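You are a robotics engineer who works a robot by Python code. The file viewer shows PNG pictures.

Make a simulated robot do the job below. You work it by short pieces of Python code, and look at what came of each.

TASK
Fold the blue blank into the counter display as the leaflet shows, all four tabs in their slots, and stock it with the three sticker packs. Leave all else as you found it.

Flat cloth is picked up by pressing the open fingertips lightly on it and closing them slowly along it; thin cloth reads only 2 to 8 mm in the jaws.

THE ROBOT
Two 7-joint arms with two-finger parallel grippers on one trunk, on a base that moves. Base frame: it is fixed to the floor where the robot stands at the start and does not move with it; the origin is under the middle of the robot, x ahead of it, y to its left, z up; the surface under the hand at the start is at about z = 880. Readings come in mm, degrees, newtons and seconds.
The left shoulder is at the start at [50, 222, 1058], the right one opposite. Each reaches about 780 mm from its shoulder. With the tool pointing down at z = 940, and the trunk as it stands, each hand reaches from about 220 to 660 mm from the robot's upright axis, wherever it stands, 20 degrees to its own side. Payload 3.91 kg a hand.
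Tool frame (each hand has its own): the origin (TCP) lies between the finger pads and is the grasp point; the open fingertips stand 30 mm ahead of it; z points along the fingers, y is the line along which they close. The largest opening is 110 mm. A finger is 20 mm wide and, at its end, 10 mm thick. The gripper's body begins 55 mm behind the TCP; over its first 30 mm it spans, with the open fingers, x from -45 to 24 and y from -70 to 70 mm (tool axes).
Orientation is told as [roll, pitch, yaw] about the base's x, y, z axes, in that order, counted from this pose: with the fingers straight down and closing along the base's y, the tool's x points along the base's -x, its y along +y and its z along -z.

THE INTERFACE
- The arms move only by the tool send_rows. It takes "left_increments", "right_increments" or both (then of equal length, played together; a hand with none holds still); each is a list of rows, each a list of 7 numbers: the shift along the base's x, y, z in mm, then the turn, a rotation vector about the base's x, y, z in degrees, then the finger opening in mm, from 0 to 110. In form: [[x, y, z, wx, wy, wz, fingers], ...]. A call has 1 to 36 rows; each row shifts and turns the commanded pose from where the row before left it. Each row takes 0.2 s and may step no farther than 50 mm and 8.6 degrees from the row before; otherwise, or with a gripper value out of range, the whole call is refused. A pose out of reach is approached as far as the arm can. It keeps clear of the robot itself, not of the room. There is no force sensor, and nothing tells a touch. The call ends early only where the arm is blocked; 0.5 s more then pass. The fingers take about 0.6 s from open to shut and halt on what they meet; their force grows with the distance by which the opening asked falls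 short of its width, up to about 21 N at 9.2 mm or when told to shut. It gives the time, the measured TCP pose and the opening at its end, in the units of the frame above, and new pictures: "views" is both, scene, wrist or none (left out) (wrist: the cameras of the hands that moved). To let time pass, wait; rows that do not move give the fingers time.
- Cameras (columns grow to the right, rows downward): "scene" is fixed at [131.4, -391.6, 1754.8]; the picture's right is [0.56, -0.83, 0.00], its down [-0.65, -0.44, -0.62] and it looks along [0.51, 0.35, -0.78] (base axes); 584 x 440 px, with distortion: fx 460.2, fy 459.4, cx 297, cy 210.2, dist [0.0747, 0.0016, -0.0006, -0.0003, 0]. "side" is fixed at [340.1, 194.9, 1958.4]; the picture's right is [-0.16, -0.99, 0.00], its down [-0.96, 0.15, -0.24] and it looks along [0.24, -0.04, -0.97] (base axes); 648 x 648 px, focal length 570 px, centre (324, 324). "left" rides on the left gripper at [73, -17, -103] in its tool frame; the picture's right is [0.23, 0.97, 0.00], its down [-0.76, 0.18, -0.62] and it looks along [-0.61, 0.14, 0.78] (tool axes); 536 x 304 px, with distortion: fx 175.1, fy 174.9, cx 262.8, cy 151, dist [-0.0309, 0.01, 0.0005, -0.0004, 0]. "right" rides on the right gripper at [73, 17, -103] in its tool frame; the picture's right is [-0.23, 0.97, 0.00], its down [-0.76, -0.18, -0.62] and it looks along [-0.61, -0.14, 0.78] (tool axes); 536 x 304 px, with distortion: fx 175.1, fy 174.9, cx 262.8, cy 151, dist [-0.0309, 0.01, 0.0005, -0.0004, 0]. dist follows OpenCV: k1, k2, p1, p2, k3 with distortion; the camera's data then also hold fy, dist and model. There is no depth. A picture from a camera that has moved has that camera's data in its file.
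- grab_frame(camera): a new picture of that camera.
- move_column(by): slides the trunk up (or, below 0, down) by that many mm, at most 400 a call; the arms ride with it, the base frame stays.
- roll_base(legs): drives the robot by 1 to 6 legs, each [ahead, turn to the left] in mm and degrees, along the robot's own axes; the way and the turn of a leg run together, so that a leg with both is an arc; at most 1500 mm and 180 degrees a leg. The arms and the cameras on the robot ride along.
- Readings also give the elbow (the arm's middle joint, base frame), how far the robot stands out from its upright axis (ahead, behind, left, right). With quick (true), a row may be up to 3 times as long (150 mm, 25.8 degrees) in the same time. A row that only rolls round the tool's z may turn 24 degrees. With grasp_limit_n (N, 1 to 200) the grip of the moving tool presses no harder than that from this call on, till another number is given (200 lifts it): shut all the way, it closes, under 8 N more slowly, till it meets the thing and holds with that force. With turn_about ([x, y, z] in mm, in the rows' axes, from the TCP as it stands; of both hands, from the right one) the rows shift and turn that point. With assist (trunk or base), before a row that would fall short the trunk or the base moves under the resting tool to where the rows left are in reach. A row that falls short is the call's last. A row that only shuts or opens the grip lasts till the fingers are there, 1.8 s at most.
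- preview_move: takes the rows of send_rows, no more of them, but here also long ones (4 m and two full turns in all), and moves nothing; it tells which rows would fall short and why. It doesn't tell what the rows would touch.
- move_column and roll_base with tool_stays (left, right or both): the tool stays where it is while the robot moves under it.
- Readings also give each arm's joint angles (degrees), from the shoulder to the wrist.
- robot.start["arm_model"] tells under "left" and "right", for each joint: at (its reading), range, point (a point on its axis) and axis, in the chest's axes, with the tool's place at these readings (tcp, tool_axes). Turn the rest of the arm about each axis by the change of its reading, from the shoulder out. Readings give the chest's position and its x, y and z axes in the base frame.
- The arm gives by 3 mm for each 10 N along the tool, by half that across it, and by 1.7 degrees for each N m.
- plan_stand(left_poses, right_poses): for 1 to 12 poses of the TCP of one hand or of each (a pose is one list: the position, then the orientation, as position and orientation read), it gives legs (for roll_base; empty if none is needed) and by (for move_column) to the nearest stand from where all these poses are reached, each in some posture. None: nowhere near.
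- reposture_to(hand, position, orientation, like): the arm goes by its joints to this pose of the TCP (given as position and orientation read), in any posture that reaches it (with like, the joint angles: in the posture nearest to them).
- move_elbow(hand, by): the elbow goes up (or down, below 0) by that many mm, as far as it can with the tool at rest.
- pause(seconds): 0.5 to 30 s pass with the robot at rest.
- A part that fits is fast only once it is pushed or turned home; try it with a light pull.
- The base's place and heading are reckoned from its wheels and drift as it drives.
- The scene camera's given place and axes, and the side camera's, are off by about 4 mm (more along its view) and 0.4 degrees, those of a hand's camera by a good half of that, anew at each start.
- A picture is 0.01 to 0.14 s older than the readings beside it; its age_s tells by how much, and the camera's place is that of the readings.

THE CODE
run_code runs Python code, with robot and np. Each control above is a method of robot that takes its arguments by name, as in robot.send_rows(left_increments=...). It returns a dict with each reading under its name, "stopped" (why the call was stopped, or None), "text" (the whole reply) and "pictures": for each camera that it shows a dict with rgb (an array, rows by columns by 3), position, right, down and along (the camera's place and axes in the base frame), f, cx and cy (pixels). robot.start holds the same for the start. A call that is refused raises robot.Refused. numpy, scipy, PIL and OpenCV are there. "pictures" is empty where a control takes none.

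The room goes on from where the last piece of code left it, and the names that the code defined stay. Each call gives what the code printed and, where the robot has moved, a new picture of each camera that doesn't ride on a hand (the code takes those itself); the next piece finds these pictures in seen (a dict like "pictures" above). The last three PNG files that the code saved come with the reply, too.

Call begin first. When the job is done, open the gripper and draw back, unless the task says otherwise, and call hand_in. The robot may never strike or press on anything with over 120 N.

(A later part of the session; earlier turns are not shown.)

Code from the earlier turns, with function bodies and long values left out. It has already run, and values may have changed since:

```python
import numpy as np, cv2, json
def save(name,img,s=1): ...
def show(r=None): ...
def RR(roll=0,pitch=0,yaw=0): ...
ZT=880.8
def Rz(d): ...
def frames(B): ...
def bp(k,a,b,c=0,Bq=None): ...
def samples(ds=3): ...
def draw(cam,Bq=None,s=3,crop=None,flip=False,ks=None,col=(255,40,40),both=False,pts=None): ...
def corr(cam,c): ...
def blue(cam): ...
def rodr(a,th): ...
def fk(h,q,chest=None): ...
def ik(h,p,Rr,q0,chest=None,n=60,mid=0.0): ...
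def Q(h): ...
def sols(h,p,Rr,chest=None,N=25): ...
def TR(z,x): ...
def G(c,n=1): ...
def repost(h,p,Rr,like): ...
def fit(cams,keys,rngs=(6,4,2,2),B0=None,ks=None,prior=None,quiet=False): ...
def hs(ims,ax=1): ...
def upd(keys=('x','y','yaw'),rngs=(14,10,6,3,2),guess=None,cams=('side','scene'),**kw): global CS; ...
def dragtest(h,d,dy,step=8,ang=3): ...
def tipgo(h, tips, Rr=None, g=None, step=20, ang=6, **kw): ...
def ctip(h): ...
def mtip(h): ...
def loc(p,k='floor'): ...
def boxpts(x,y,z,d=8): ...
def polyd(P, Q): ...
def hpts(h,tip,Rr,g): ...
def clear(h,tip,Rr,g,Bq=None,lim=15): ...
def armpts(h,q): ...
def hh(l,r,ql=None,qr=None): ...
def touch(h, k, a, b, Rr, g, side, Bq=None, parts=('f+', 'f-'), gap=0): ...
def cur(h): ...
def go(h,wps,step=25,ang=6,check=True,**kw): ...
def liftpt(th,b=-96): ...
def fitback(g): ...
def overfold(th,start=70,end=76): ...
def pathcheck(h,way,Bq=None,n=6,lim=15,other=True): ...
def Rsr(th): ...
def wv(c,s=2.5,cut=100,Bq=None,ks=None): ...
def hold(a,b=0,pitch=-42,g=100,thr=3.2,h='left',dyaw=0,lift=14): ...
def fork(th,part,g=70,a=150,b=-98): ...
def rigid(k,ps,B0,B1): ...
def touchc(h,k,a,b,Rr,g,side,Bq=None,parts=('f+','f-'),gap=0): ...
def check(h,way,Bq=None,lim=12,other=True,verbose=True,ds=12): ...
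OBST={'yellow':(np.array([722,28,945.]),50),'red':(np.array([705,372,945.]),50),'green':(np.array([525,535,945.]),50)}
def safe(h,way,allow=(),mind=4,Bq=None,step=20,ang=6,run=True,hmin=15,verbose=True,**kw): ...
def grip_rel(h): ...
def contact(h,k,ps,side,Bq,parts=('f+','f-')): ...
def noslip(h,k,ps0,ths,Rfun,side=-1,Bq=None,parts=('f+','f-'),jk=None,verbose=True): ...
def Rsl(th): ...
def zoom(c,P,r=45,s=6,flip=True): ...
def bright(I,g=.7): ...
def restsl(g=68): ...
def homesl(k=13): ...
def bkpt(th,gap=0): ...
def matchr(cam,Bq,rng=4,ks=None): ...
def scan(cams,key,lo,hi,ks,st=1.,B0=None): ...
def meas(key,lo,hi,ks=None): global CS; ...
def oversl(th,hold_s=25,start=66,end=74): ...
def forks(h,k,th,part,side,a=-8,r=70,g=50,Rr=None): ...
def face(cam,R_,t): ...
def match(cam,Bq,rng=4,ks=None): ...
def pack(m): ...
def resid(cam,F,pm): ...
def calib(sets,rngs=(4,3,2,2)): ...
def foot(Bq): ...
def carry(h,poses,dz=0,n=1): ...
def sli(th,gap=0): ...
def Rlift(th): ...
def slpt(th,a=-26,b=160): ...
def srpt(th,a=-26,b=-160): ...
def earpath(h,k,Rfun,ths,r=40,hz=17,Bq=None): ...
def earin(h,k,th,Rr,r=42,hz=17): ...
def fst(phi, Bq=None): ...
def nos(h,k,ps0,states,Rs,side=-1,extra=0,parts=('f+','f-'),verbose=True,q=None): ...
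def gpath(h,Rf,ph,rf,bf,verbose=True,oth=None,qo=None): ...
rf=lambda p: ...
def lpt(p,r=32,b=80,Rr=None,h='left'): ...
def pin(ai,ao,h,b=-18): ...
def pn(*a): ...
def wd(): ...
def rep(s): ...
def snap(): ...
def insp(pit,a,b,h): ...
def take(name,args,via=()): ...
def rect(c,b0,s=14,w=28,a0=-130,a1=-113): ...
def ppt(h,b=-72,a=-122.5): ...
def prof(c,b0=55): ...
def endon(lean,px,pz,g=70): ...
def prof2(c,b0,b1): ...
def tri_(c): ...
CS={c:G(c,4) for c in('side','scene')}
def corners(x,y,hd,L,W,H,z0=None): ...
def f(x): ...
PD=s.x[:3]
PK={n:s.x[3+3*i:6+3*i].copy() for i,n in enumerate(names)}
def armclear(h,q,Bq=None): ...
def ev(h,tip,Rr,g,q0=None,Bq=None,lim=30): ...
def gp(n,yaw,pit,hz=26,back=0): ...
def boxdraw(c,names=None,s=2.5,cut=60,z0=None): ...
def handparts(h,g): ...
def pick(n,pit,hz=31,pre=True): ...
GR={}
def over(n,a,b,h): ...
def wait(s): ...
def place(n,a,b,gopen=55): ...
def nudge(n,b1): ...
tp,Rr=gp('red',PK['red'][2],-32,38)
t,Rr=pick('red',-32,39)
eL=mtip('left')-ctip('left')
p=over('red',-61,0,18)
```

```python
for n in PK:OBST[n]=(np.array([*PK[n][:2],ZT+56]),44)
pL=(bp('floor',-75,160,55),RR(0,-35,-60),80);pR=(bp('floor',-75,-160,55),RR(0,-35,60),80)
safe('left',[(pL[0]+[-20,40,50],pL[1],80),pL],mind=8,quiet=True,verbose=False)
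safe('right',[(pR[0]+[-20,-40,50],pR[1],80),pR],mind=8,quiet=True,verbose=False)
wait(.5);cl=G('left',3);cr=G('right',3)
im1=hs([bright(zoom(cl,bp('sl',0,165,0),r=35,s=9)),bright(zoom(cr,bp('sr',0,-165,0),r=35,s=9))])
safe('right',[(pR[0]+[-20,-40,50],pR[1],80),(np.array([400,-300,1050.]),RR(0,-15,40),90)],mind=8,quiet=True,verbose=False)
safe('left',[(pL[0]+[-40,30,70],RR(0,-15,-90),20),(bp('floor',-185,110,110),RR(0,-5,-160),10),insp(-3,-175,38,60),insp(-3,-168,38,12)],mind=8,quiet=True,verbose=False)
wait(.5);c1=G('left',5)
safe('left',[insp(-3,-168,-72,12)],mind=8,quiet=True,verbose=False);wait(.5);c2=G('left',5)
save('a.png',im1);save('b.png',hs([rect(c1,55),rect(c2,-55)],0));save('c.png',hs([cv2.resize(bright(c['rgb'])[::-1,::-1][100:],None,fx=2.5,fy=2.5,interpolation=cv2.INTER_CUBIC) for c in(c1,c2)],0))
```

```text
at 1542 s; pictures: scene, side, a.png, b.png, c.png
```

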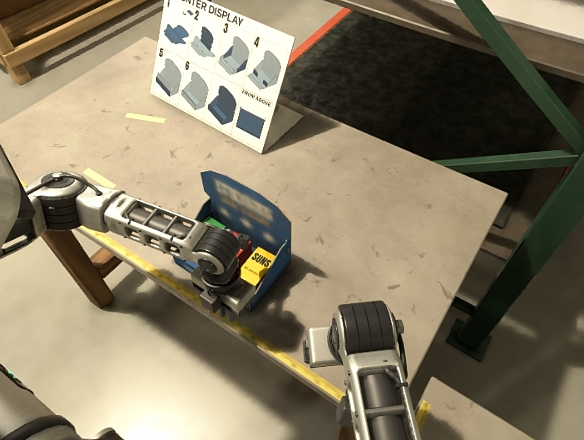

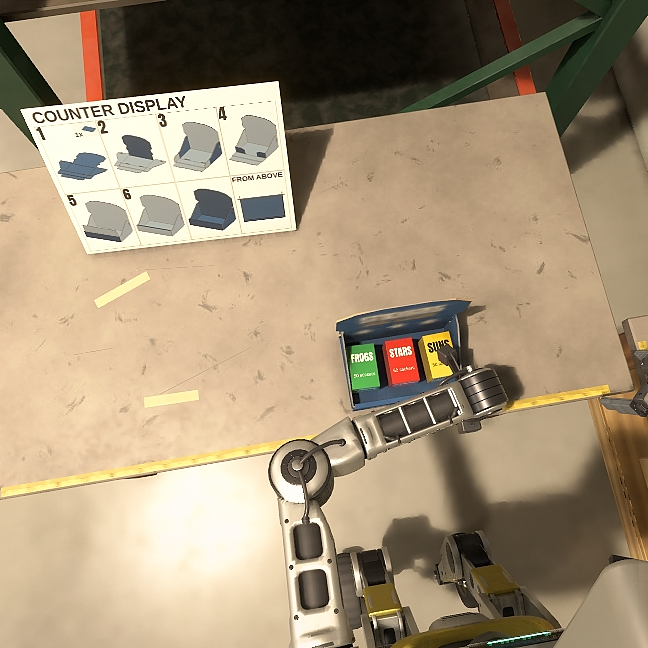

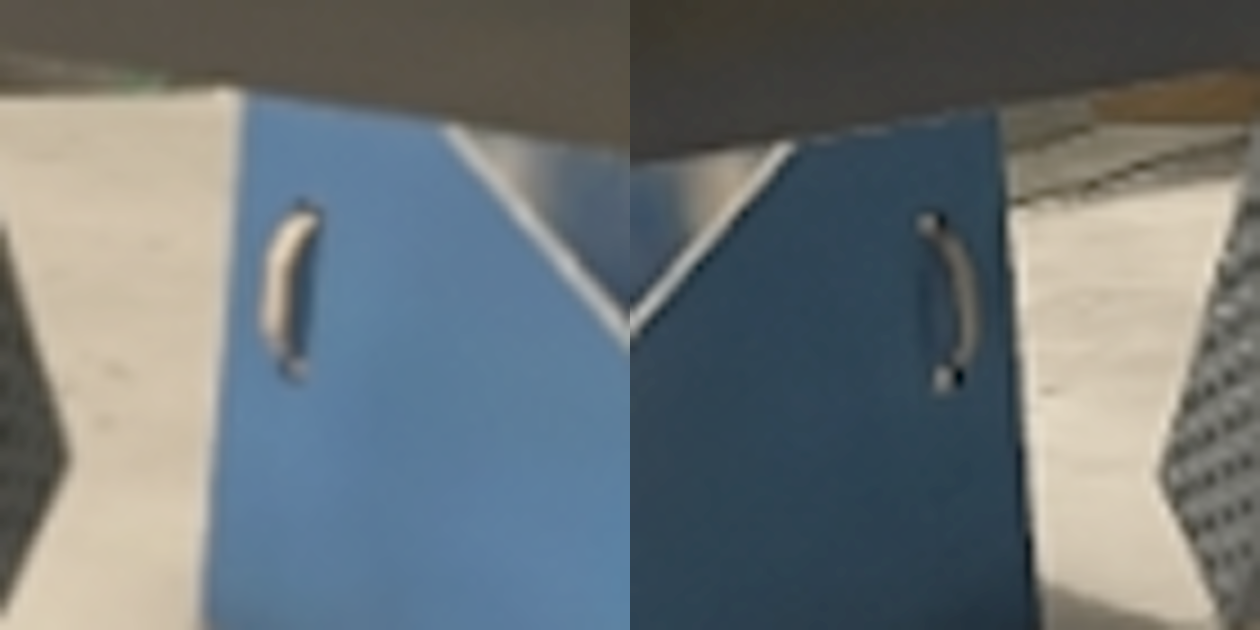

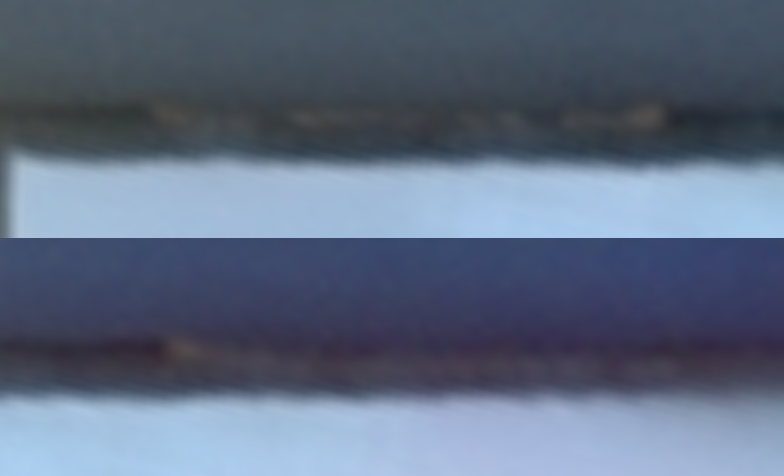

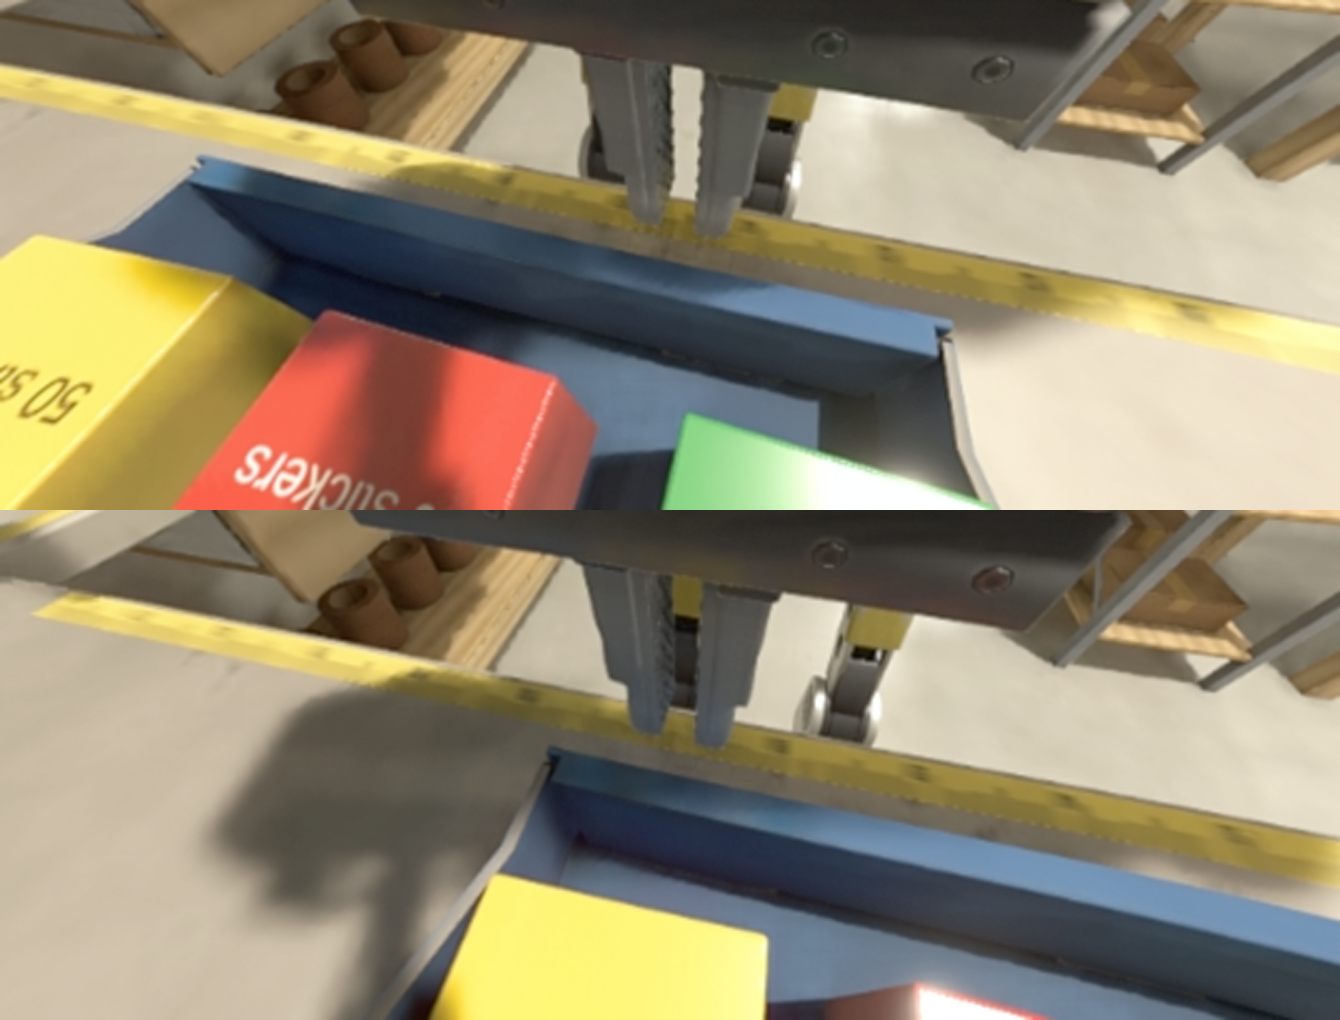

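```python
safe('left',[insp(-3,-180,-60,80),(bp('floor',-200,110,130),RR(0,-5,-150),40),(np.array([380,310,1050.]),RR(0,-15,-40),100)],mind=8,quiet=True,verbose=False)
t,Rr,g=cur('right');tipgo('right',[(t,Rr,100)],quiet=True)
wait(15)
upd(('x','y','yaw','back'),rngs=(4,3,2),ks=['floor','back','sl','sr','front']);print(meas('sl',84,96),meas('sr',84,96));show()
P0=robot.start['pictures'];print(list(P0))
save('a.png',hs([hs([P0[c]['rgb'],CS[c]['rgb']]) for c in('side','scene') if c in P0],0))
save('b.png',hs([draw(CS[c],s=4,crop='auto',ks=[]) for c in('side','scene')]))
```

```text
{'x': 564.1, 'y': 24.2, 'yaw': -0.3, 'back': 89.8} [(245, 0.32), (401, 0.33)]
sl 90.0 n 13
sr 89.6 n 57
90.03891027675748 89.63935302453221
t 1564.6 stopped None
  left [375.0, 312.0, 1080.8] [-0.1, -14.8, -40.1] 100.0 J [73.3, 81.4, -62.6, 122.9, 93.6, -85.7, 1.3] elb [112.2, 514.8, 1210.5]
  right [394.2, -305.3, 1078.4] [0.4, -14.7, 40.1] 100.1 J [105.2, 78.2, -98.1, 119.3, 96.1, -79.6, 1.0] elb [129.3, -510.0, 1237.9]
['scene', 'right', 'left', 'side']
at 1565 s; pictures: scene, side, a.png, b.png
```

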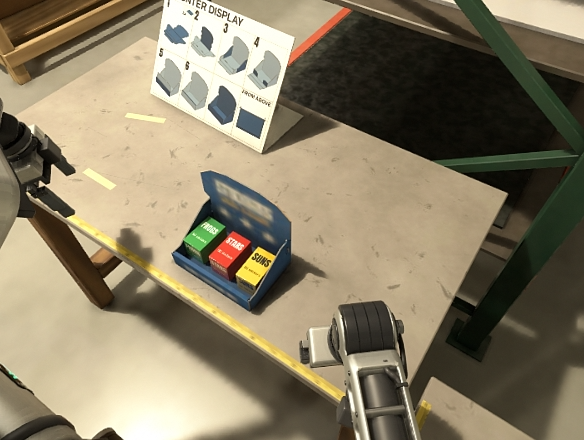

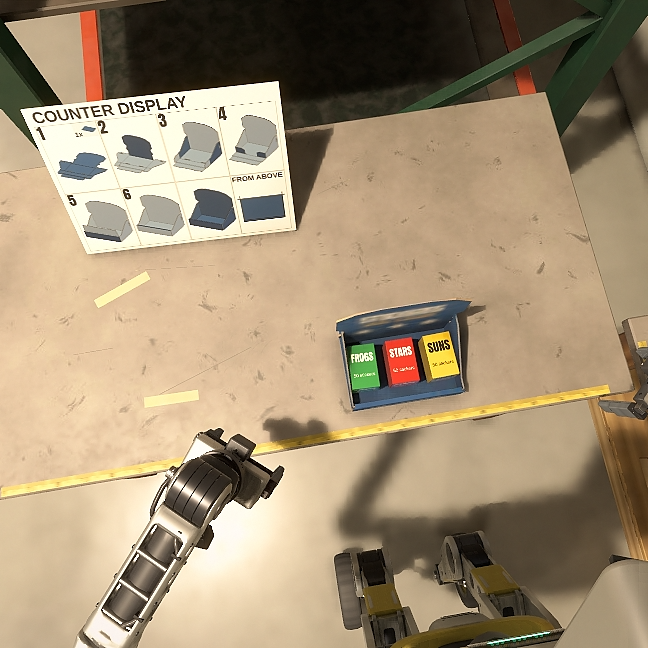

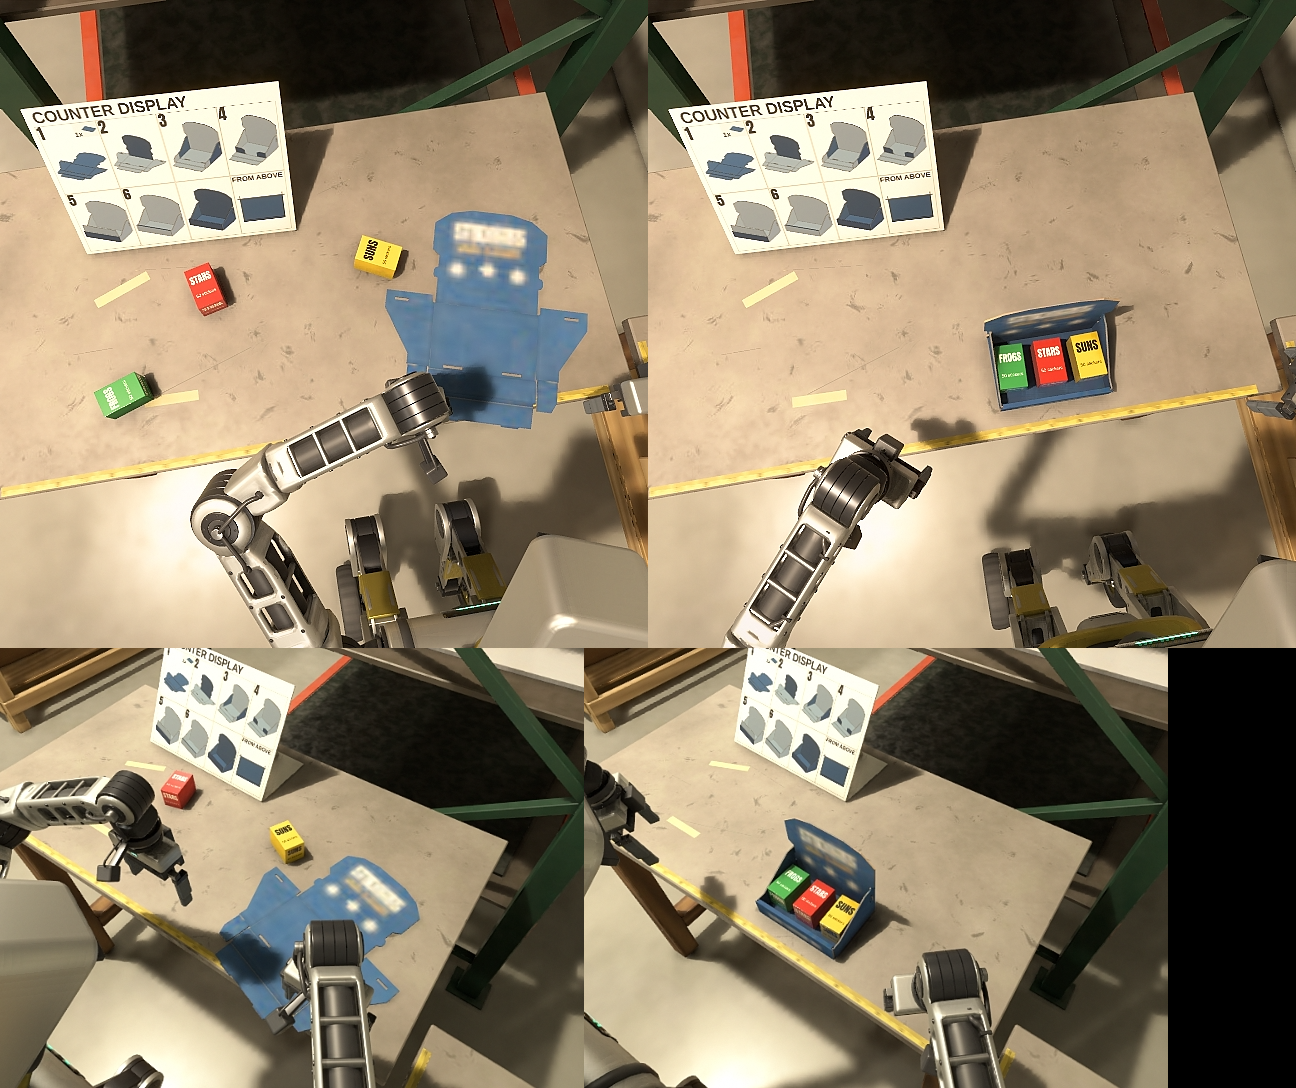

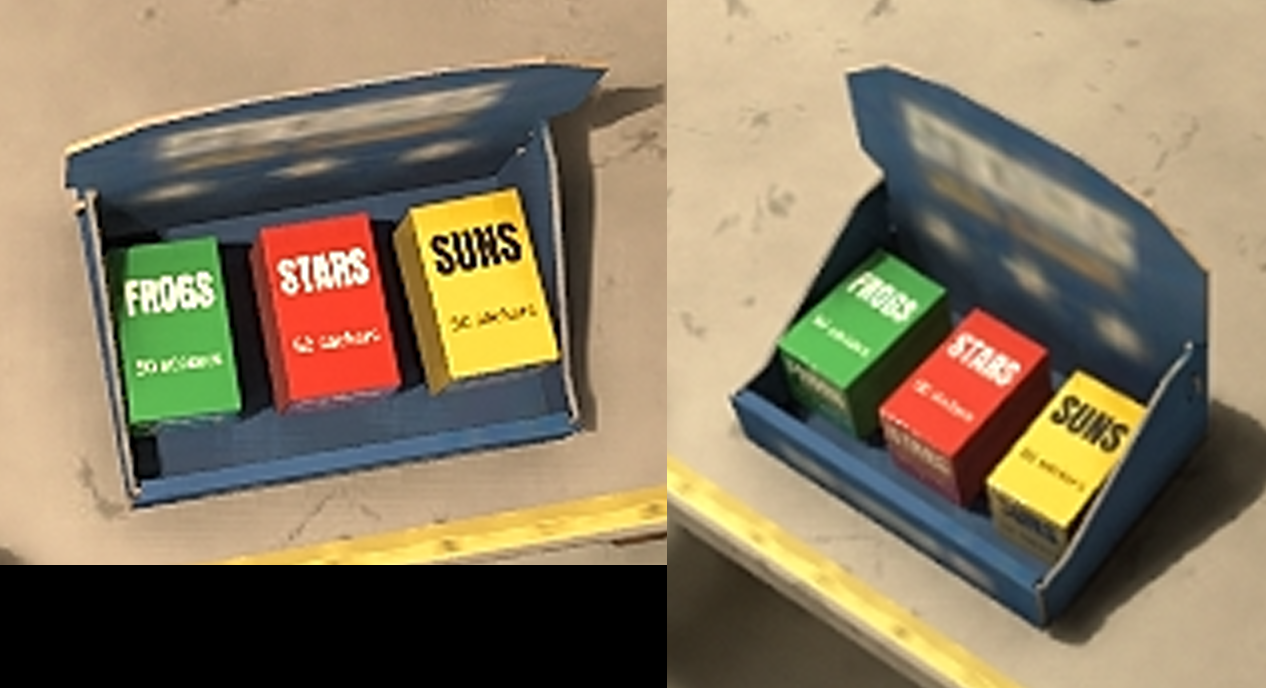

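Request:
hand_in()

```text
Handed in.
```

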